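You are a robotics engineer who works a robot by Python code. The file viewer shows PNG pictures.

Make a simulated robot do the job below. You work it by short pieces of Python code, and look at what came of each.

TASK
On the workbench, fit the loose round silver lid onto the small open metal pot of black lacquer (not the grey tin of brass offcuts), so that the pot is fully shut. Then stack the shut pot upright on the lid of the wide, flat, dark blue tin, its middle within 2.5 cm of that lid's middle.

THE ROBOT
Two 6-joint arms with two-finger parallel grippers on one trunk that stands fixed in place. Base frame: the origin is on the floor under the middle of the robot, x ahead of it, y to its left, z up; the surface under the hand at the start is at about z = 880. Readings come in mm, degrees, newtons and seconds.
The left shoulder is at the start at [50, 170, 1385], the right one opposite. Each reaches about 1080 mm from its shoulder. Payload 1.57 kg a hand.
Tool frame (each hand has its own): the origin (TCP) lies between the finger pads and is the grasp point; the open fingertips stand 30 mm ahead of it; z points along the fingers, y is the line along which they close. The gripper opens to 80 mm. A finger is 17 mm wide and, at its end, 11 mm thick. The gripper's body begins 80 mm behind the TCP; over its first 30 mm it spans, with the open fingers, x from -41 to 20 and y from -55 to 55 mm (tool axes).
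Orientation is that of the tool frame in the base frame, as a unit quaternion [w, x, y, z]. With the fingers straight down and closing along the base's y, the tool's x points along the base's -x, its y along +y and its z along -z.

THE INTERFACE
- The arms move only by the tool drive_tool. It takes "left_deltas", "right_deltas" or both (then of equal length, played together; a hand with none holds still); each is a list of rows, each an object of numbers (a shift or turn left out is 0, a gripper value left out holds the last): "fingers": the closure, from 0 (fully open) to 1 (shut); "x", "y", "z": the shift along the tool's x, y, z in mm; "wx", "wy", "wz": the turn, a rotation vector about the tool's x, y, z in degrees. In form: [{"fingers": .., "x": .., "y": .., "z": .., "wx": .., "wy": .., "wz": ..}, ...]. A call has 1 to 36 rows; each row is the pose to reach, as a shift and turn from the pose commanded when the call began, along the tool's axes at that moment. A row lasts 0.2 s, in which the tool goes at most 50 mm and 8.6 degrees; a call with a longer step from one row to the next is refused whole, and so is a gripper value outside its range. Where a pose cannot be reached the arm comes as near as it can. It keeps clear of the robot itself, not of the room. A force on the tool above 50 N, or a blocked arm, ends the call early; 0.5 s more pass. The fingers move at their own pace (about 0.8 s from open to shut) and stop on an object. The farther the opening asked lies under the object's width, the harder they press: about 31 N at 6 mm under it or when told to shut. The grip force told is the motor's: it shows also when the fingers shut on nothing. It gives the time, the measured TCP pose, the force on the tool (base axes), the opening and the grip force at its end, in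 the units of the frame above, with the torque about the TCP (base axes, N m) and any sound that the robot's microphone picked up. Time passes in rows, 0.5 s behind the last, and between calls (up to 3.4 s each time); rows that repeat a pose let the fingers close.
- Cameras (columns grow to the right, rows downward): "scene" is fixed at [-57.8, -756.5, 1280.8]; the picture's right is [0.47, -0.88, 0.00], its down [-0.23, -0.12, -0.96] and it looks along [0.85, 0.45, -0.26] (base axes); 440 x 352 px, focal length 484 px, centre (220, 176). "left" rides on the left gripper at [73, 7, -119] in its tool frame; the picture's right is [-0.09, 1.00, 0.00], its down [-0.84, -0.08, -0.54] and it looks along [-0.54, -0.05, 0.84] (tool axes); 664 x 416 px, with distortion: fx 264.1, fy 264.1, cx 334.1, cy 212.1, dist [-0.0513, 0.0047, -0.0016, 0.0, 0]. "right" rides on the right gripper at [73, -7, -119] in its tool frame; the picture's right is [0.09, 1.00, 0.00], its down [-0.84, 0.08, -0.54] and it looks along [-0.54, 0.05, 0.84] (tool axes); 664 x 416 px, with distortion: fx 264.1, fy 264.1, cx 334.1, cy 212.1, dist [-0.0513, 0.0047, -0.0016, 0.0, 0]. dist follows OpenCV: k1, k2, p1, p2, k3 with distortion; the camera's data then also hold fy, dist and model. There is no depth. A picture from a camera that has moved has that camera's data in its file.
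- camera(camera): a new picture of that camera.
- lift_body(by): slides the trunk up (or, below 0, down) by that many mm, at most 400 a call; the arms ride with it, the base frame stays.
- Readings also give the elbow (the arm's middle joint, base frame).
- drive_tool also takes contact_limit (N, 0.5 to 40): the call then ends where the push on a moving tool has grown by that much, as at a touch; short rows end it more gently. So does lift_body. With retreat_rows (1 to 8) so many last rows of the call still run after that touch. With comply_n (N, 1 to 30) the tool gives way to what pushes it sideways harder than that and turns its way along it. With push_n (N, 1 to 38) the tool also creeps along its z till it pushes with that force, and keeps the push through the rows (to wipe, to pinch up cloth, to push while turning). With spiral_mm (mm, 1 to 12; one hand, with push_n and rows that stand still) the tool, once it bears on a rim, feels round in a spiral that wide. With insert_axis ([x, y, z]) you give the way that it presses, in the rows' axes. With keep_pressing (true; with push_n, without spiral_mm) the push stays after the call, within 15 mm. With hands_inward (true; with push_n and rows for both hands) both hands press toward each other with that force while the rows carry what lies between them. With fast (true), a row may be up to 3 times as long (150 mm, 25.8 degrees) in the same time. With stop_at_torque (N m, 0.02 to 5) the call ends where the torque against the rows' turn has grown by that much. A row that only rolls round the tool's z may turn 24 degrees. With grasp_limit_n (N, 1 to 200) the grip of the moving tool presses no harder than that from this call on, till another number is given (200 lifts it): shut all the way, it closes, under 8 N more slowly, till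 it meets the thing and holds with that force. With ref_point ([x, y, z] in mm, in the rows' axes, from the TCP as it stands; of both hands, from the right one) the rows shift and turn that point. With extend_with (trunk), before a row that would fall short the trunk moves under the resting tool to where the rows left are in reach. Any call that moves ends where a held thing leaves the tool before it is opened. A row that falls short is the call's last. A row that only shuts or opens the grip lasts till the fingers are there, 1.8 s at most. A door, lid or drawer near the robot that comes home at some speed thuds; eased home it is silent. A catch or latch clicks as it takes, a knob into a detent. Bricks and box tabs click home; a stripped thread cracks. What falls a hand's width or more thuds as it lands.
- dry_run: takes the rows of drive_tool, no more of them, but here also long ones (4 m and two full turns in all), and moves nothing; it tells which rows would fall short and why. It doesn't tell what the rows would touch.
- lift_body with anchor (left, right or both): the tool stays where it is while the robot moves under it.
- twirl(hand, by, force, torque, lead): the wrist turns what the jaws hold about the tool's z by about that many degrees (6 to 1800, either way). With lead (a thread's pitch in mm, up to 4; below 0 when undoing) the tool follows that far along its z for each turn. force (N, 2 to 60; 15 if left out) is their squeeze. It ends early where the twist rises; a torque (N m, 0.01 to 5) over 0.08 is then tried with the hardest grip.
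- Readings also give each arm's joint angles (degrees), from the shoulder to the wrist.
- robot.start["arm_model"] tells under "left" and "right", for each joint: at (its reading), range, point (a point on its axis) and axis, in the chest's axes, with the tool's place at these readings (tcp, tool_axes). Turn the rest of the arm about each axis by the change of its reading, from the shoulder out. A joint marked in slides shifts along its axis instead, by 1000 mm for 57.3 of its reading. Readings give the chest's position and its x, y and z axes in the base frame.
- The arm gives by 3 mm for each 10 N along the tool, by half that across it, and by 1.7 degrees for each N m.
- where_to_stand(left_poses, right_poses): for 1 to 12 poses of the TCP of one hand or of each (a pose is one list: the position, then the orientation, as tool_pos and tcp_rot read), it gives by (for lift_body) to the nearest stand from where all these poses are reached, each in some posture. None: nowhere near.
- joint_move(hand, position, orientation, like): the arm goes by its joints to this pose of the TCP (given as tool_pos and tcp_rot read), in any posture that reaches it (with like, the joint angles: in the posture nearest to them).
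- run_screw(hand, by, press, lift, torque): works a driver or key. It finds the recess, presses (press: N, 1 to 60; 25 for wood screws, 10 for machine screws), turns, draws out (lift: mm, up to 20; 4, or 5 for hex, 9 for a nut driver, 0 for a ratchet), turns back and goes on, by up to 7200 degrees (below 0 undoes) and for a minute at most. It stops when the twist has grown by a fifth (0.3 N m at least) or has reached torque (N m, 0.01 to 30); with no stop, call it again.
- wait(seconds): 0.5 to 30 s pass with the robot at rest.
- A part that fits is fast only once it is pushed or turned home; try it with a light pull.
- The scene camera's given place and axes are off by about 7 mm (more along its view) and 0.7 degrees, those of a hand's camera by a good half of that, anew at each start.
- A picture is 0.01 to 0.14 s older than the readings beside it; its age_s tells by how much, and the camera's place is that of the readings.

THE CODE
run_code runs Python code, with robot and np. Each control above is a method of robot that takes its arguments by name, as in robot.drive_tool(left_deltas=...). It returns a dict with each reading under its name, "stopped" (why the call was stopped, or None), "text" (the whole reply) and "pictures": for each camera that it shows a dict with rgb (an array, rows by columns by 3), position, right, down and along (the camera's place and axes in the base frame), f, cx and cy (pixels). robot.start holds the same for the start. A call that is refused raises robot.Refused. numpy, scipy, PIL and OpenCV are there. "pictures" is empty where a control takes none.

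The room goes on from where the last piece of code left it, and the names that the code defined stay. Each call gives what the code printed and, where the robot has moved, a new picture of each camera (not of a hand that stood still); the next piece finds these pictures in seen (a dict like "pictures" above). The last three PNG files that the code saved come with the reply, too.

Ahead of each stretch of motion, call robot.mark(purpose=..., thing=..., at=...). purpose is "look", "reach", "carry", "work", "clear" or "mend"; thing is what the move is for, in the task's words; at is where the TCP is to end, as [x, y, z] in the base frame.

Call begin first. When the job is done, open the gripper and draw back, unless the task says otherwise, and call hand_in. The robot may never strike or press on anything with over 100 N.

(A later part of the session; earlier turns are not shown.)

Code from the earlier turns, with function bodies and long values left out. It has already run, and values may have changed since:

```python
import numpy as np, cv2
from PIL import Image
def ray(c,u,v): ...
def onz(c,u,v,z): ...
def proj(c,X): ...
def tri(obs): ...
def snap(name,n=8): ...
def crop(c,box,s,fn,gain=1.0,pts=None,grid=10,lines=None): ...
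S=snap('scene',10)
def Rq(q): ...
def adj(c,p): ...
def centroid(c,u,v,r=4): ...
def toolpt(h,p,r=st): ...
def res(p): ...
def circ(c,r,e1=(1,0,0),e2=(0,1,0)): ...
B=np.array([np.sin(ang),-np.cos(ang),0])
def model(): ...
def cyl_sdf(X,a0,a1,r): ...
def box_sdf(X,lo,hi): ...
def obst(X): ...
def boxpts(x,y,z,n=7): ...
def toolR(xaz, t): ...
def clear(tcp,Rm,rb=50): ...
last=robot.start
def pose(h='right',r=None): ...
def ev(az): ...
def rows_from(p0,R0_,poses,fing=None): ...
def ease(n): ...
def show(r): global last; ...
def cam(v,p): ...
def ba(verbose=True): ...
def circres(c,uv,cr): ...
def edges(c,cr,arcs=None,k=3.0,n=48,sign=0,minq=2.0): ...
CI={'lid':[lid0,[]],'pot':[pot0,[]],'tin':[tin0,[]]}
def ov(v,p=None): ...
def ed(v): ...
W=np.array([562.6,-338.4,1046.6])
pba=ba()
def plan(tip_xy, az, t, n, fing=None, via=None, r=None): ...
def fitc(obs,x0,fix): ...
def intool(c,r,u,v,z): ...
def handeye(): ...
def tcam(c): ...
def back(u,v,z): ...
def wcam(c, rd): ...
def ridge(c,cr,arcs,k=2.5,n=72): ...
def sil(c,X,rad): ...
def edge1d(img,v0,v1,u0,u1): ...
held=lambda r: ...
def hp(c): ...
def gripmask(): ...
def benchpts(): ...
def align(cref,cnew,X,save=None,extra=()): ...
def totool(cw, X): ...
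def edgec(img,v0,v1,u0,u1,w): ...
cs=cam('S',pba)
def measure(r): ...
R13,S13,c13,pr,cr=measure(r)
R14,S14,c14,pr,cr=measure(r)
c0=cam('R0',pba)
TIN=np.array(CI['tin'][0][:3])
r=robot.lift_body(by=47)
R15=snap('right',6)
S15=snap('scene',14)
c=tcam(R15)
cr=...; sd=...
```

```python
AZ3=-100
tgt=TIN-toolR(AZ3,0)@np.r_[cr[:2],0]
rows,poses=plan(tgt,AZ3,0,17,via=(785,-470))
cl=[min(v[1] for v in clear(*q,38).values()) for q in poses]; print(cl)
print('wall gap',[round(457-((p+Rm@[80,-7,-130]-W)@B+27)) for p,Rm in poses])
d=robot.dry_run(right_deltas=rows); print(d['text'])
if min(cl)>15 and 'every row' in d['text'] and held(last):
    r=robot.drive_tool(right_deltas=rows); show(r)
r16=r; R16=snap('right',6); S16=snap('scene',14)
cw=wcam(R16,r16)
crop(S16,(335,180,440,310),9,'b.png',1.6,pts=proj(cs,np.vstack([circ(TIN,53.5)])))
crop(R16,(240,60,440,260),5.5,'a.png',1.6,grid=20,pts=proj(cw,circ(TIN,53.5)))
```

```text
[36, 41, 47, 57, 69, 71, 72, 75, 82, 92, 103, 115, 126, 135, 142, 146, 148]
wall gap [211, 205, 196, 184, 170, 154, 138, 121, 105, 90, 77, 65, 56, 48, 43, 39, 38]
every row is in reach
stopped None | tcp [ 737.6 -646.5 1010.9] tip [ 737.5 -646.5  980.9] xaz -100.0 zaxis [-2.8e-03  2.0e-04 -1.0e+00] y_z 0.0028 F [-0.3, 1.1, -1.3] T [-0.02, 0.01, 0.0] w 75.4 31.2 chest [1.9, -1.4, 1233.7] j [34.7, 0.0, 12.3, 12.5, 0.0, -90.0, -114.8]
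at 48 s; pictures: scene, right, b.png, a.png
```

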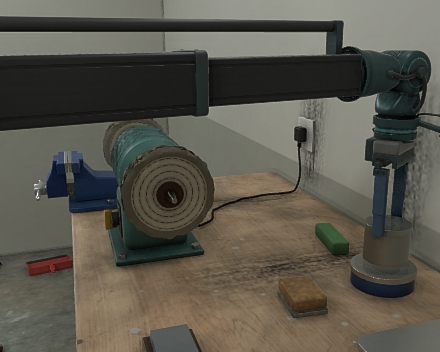

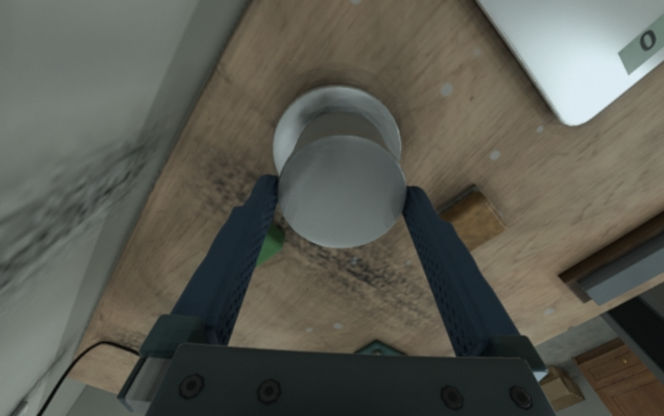

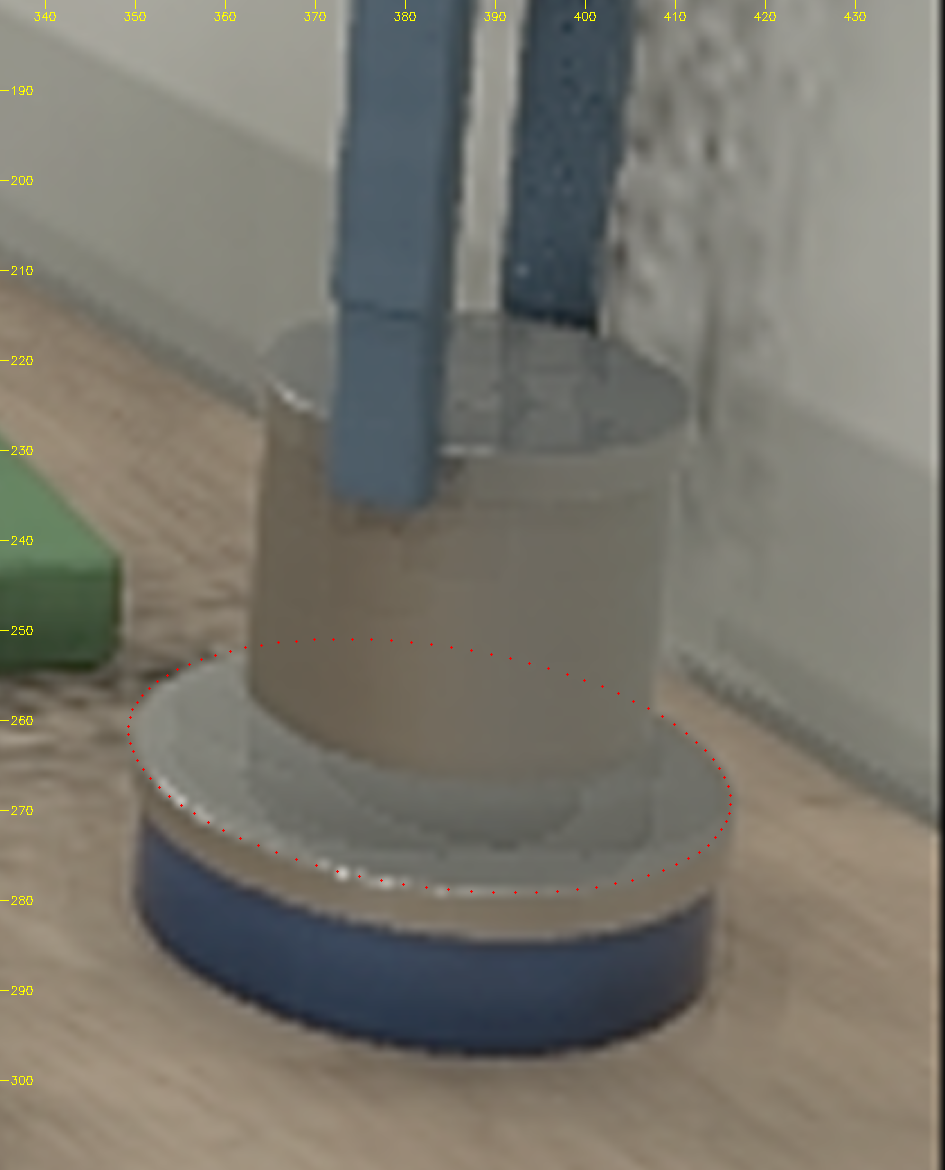

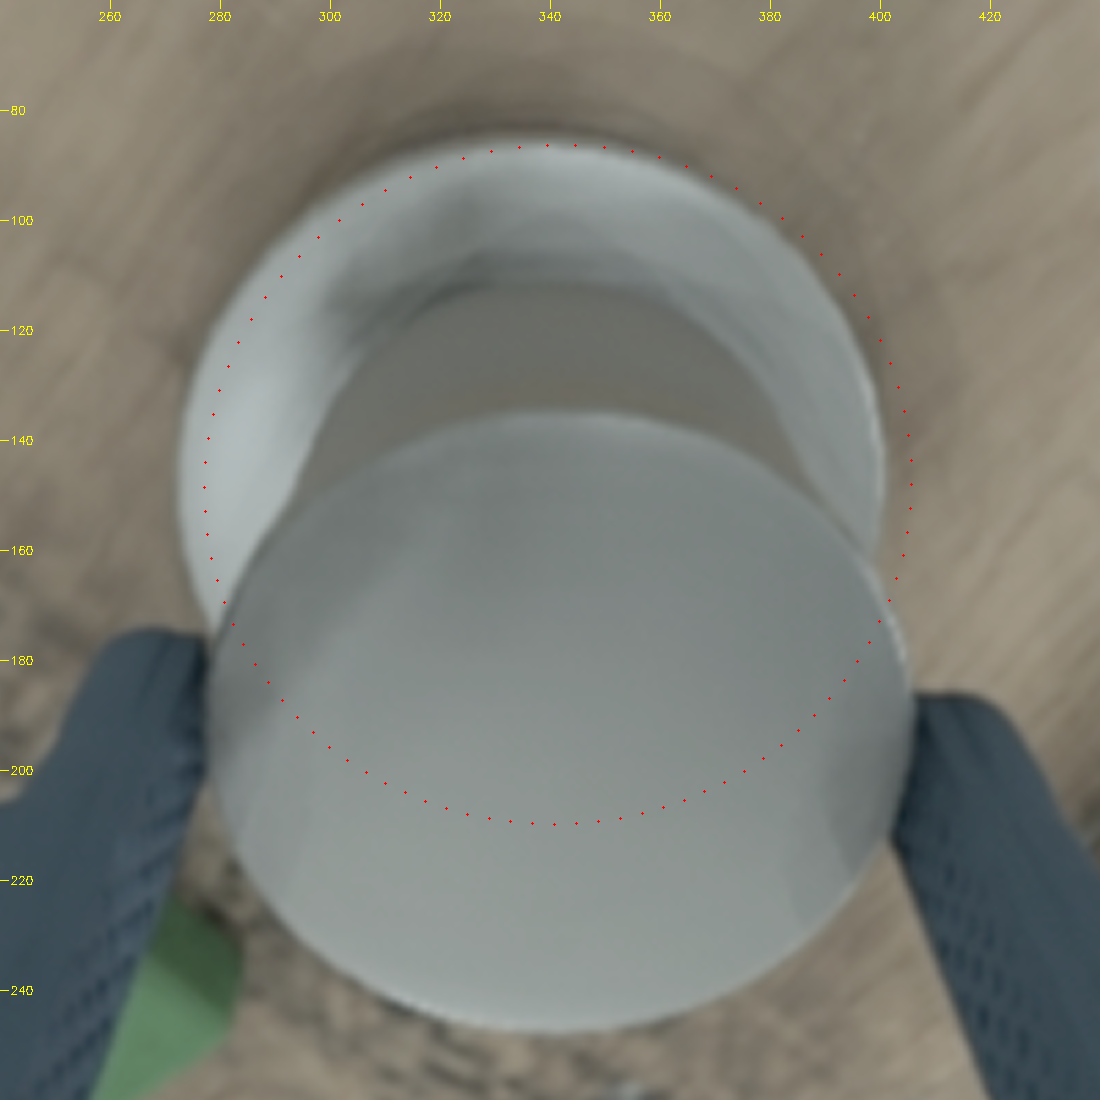

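```python
c=tcam(R16); ct=np.array([-1,-2,97,53.5])
for it in range(2):
    e=edges(c,ct,[(-95,90)],5 if it==0 else 2.5,sign='chroma'); ct,sd=fitc([(c,e)],ct,[3])
print('tin in tool',np.round(ct,1),sd)
r=robot.lift_body(by=-16.5,contact_limit=3); show(r); print([l for l in r['text'].split('\n') if 'heard' in l or 'stops' in l])
r17=r; R17=snap('right',6); S17=snap('scene',14)
c=tcam(R17); ct2=ct-[0,0,14,0]
for it in range(2):
    e=edges(c,ct2,[(-85,85)],5 if it==0 else 2.5,sign='chroma'); ct2,sd=fitc([(c,e)],ct2,[3])
for it in range(2):
    e=edges(c,cr,[(-65,65),(115,245)],3,sign=0); cr,sd=fitc([(c,e)],cr,[3])
print('tin in tool',np.round(ct2,1),'lid',np.round(cr,1))
crop(S17,(335,180,440,310),9,'b.png',1.6)
```

```text
tin in tool [-1.7 -1.9 96.2 53.5] 0.3030128274289781
stopped the force on the tool changed by as much as was asked; the commanded pose is now the measured one | tcp [ 737.2 -645.9  997.3] tip [ 737.2 -645.9  967.3] xaz -99.8 zaxis [-0.0013  0.0015 -1.    ] y_z 0.0015 F [1.1, 0.4, -2.0] T [-0.01, -0.02, 0.05] w 75.4 30.9 chest [2.1, -1.2, 1220.0] j [34.7, 0.0, 12.3, 12.5, 0.0, -90.1, -114.9]
['stops so far: 1, the hardest at 66 N']
tin in tool [-1.5 -1.5 81.8 53.5] lid [ 0.6  0.4 20.4 37.6]
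at 49 s; pictures: scene, right, left, b.png
```

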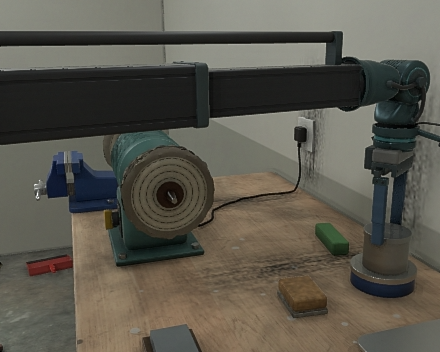

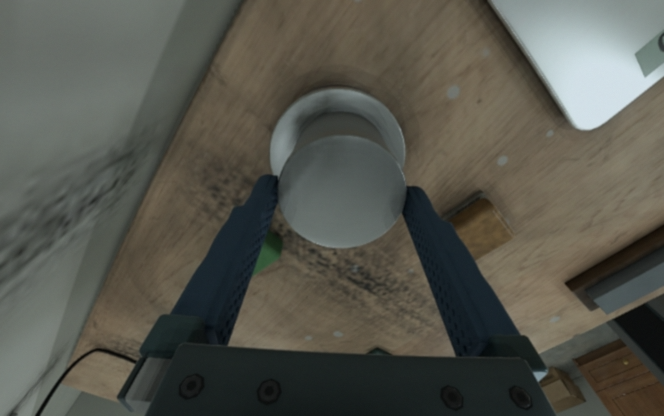

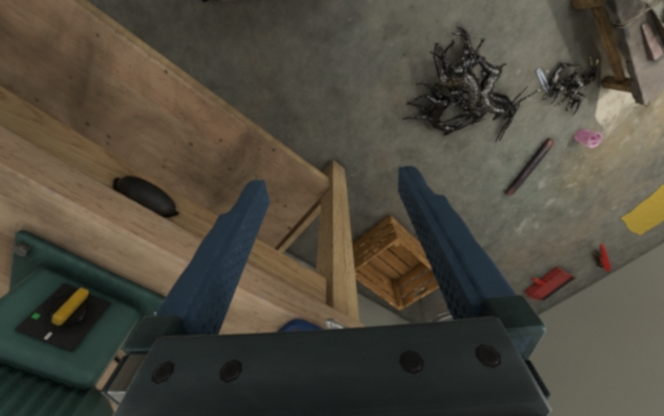

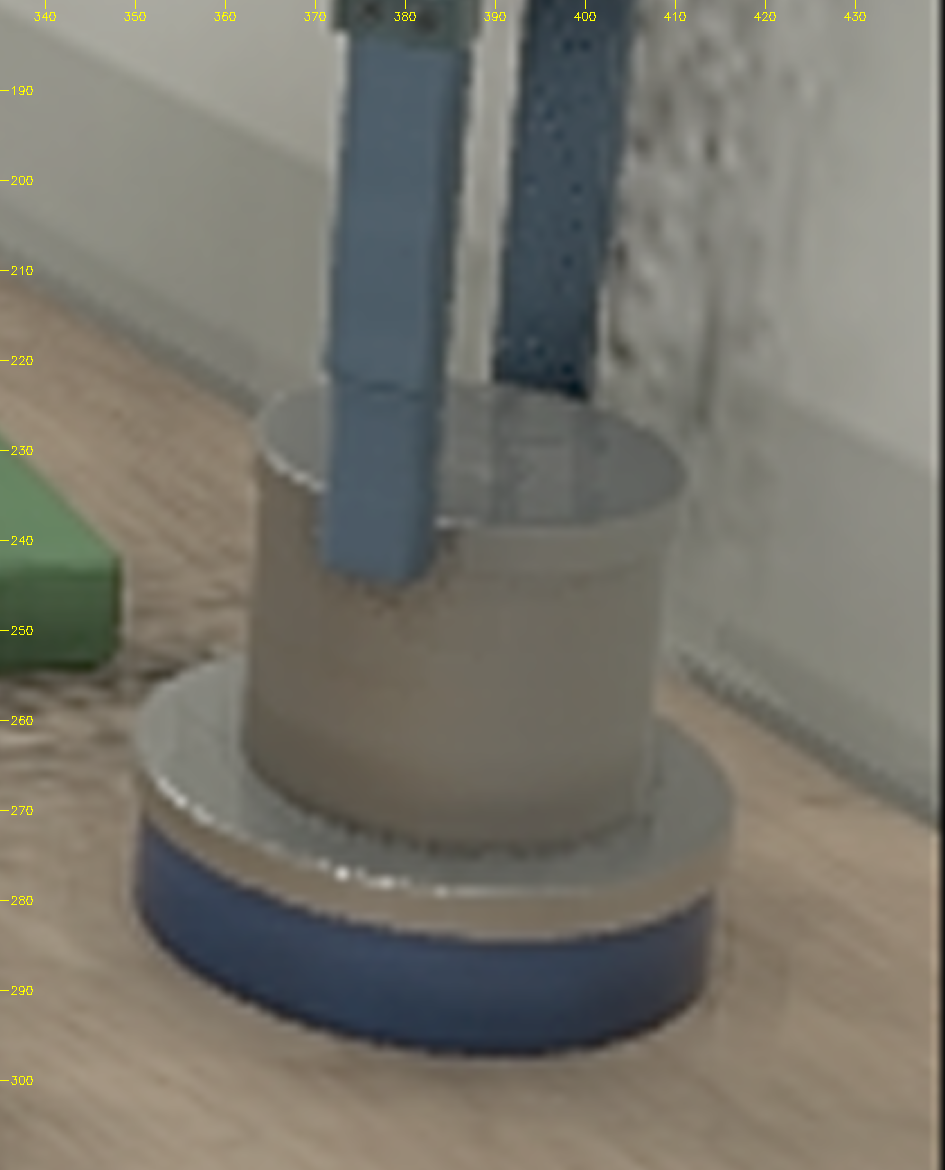

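```python
robot.mark(purpose='clear',thing='shut pot of black lacquer',at=[737,-646,1097])
r=robot.drive_tool(right_deltas=[{'fingers':0}]*2); show(r); print([l for l in r['text'].split('\n') if 'heard' in l or 'stops' in l])
if r['right_grip_width']>79 and r['stopped'] is None:
    r=robot.lift_body(by=100); show(r); print([l for l in r['text'].split('\n') if 'heard' in l or 'stops' in l])
r18=r; R18=snap('right',8); S18=snap('scene',14)
cw=wcam(R18,r18); lf=np.array([737,-646,976,37.65]); tf=np.array([735,-644,914.3,53.5])
for it in range(2):
    e=edges(cw,lf,None,4 if it==0 else 2.5,sign=0); lf,sd=fitc([(cw,e)],lf,[3])
    e2=edges(cw,tf,[(-180,-20)],4 if it==0 else 2.5,sign='chroma'); tf,sd2=fitc([(cw,e2)],tf,[2,3])
print('lid',np.round(lf,1),sd,'tin',np.round(tf,1),sd2,'offset',np.linalg.norm(lf[:2]-tf[:2]))
crop(S18,(335,180,440,310),9,'b.png',1.6,pts=proj(cs,np.vstack([circ(np.r_[lf[:2],975.7],37.65)])))
crop(R18,(260,50,420,220),6,'a.png',1.6,grid=20)
df=np.abs(S18['rgb'].astype(int)-S['rgb'].astype(int)).sum(2); Image.fromarray(np.clip(df*3,0,255).astype(np.uint8)).resize((880,704)).save('c.png')
```

```text
stopped None | tcp [ 737.6 -645.7  997.5] tip [ 737.5 -645.6  967.5] xaz -99.8 zaxis [-0.0041  0.0018 -1.    ] y_z 0.0043 F [0.0, 0.4, -0.5] T [0.04, 0.01, 0.03] w 80.0 0.1 chest [1.9, -1.0, 1220.1] j [34.6, 0.0, 12.4, 12.6, 0.0, -90.1, -114.8]
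['stops so far: 1, the hardest at 66 N']
stopped None | tcp [ 738.7 -645.2 1097.4] tip [ 738.6 -645.1 1067.4] xaz -99.8 zaxis [-0.0041  0.0018 -1.    ] y_z 0.0043 F [0.0, -0.6, 0.4] T [0.01, 0.0, 0.02] w 80.0 0.0 chest [2.1, -1.3, 1318.0] j [34.6, 0.0, 12.4, 12.6, 0.0, -90.1, -114.8]
['stops so far: 1, the hardest at 66 N']
lid [ 737.4 -646.   975.9   37.6] 0.5291759461969326 tin [ 739.4 -644.7  914.3   53.5] 0.2227592087141473 offset 2.3894439084026646
at 52 s; pictures: scene, right, left, b.png, a.png, c.png
```

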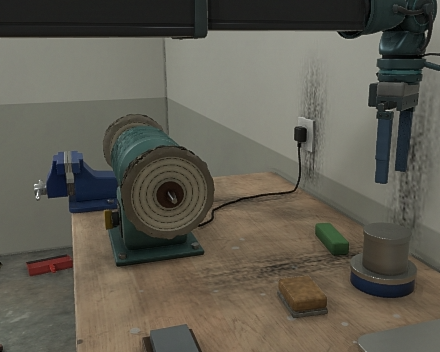

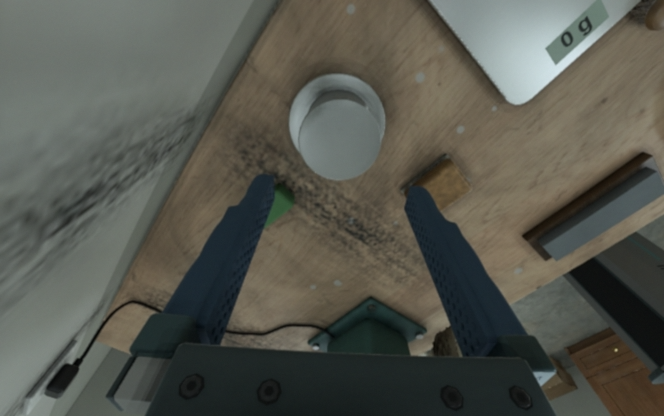

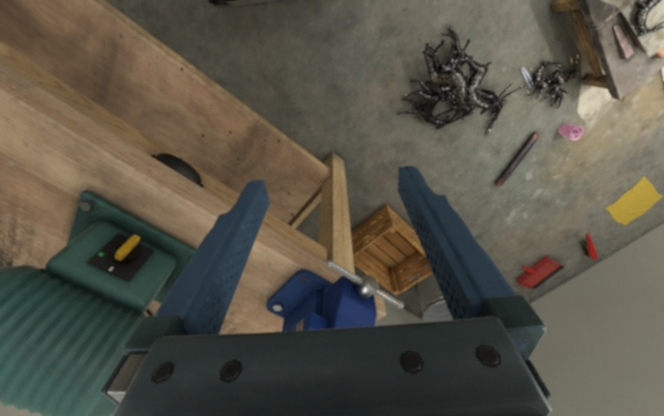

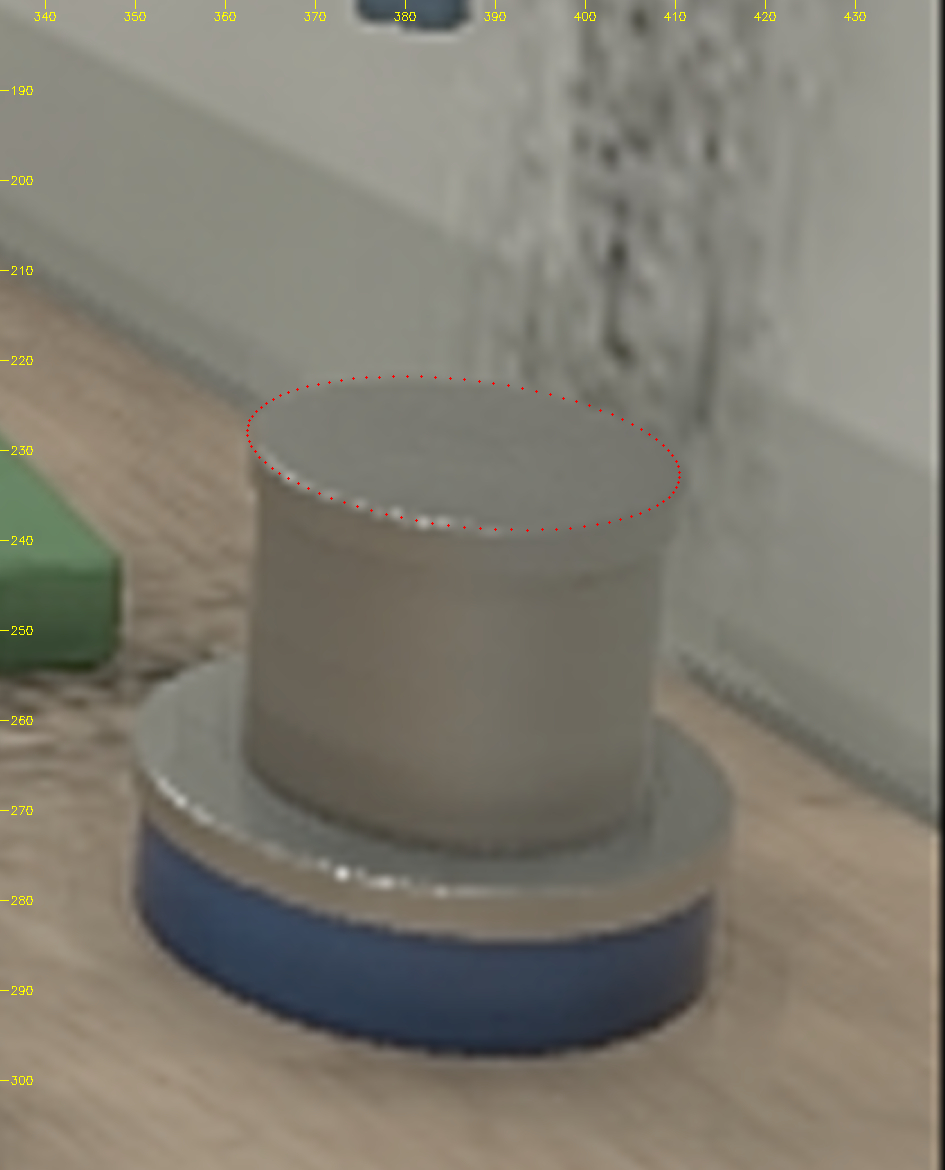

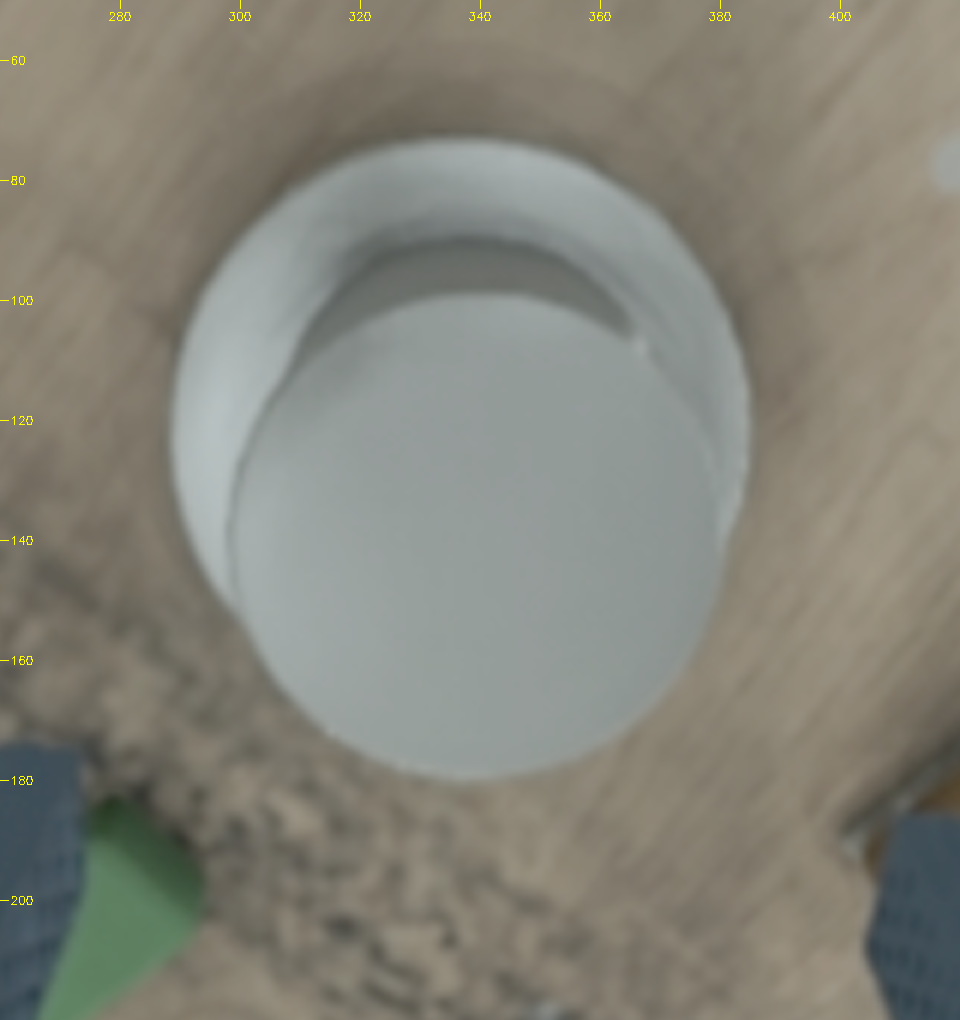

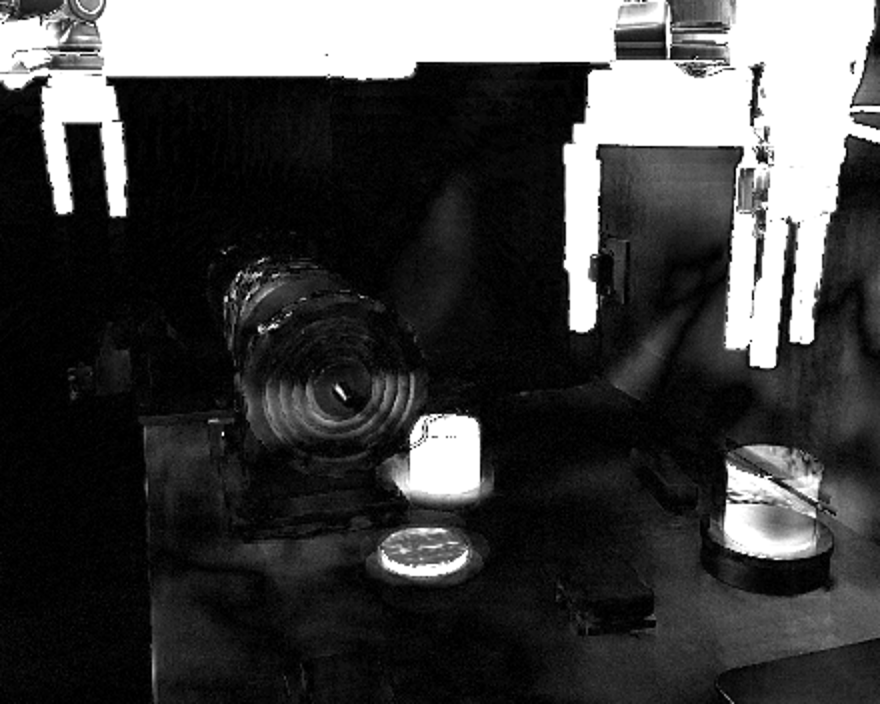

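Request:
hand_in()

```text
Handed in.
```

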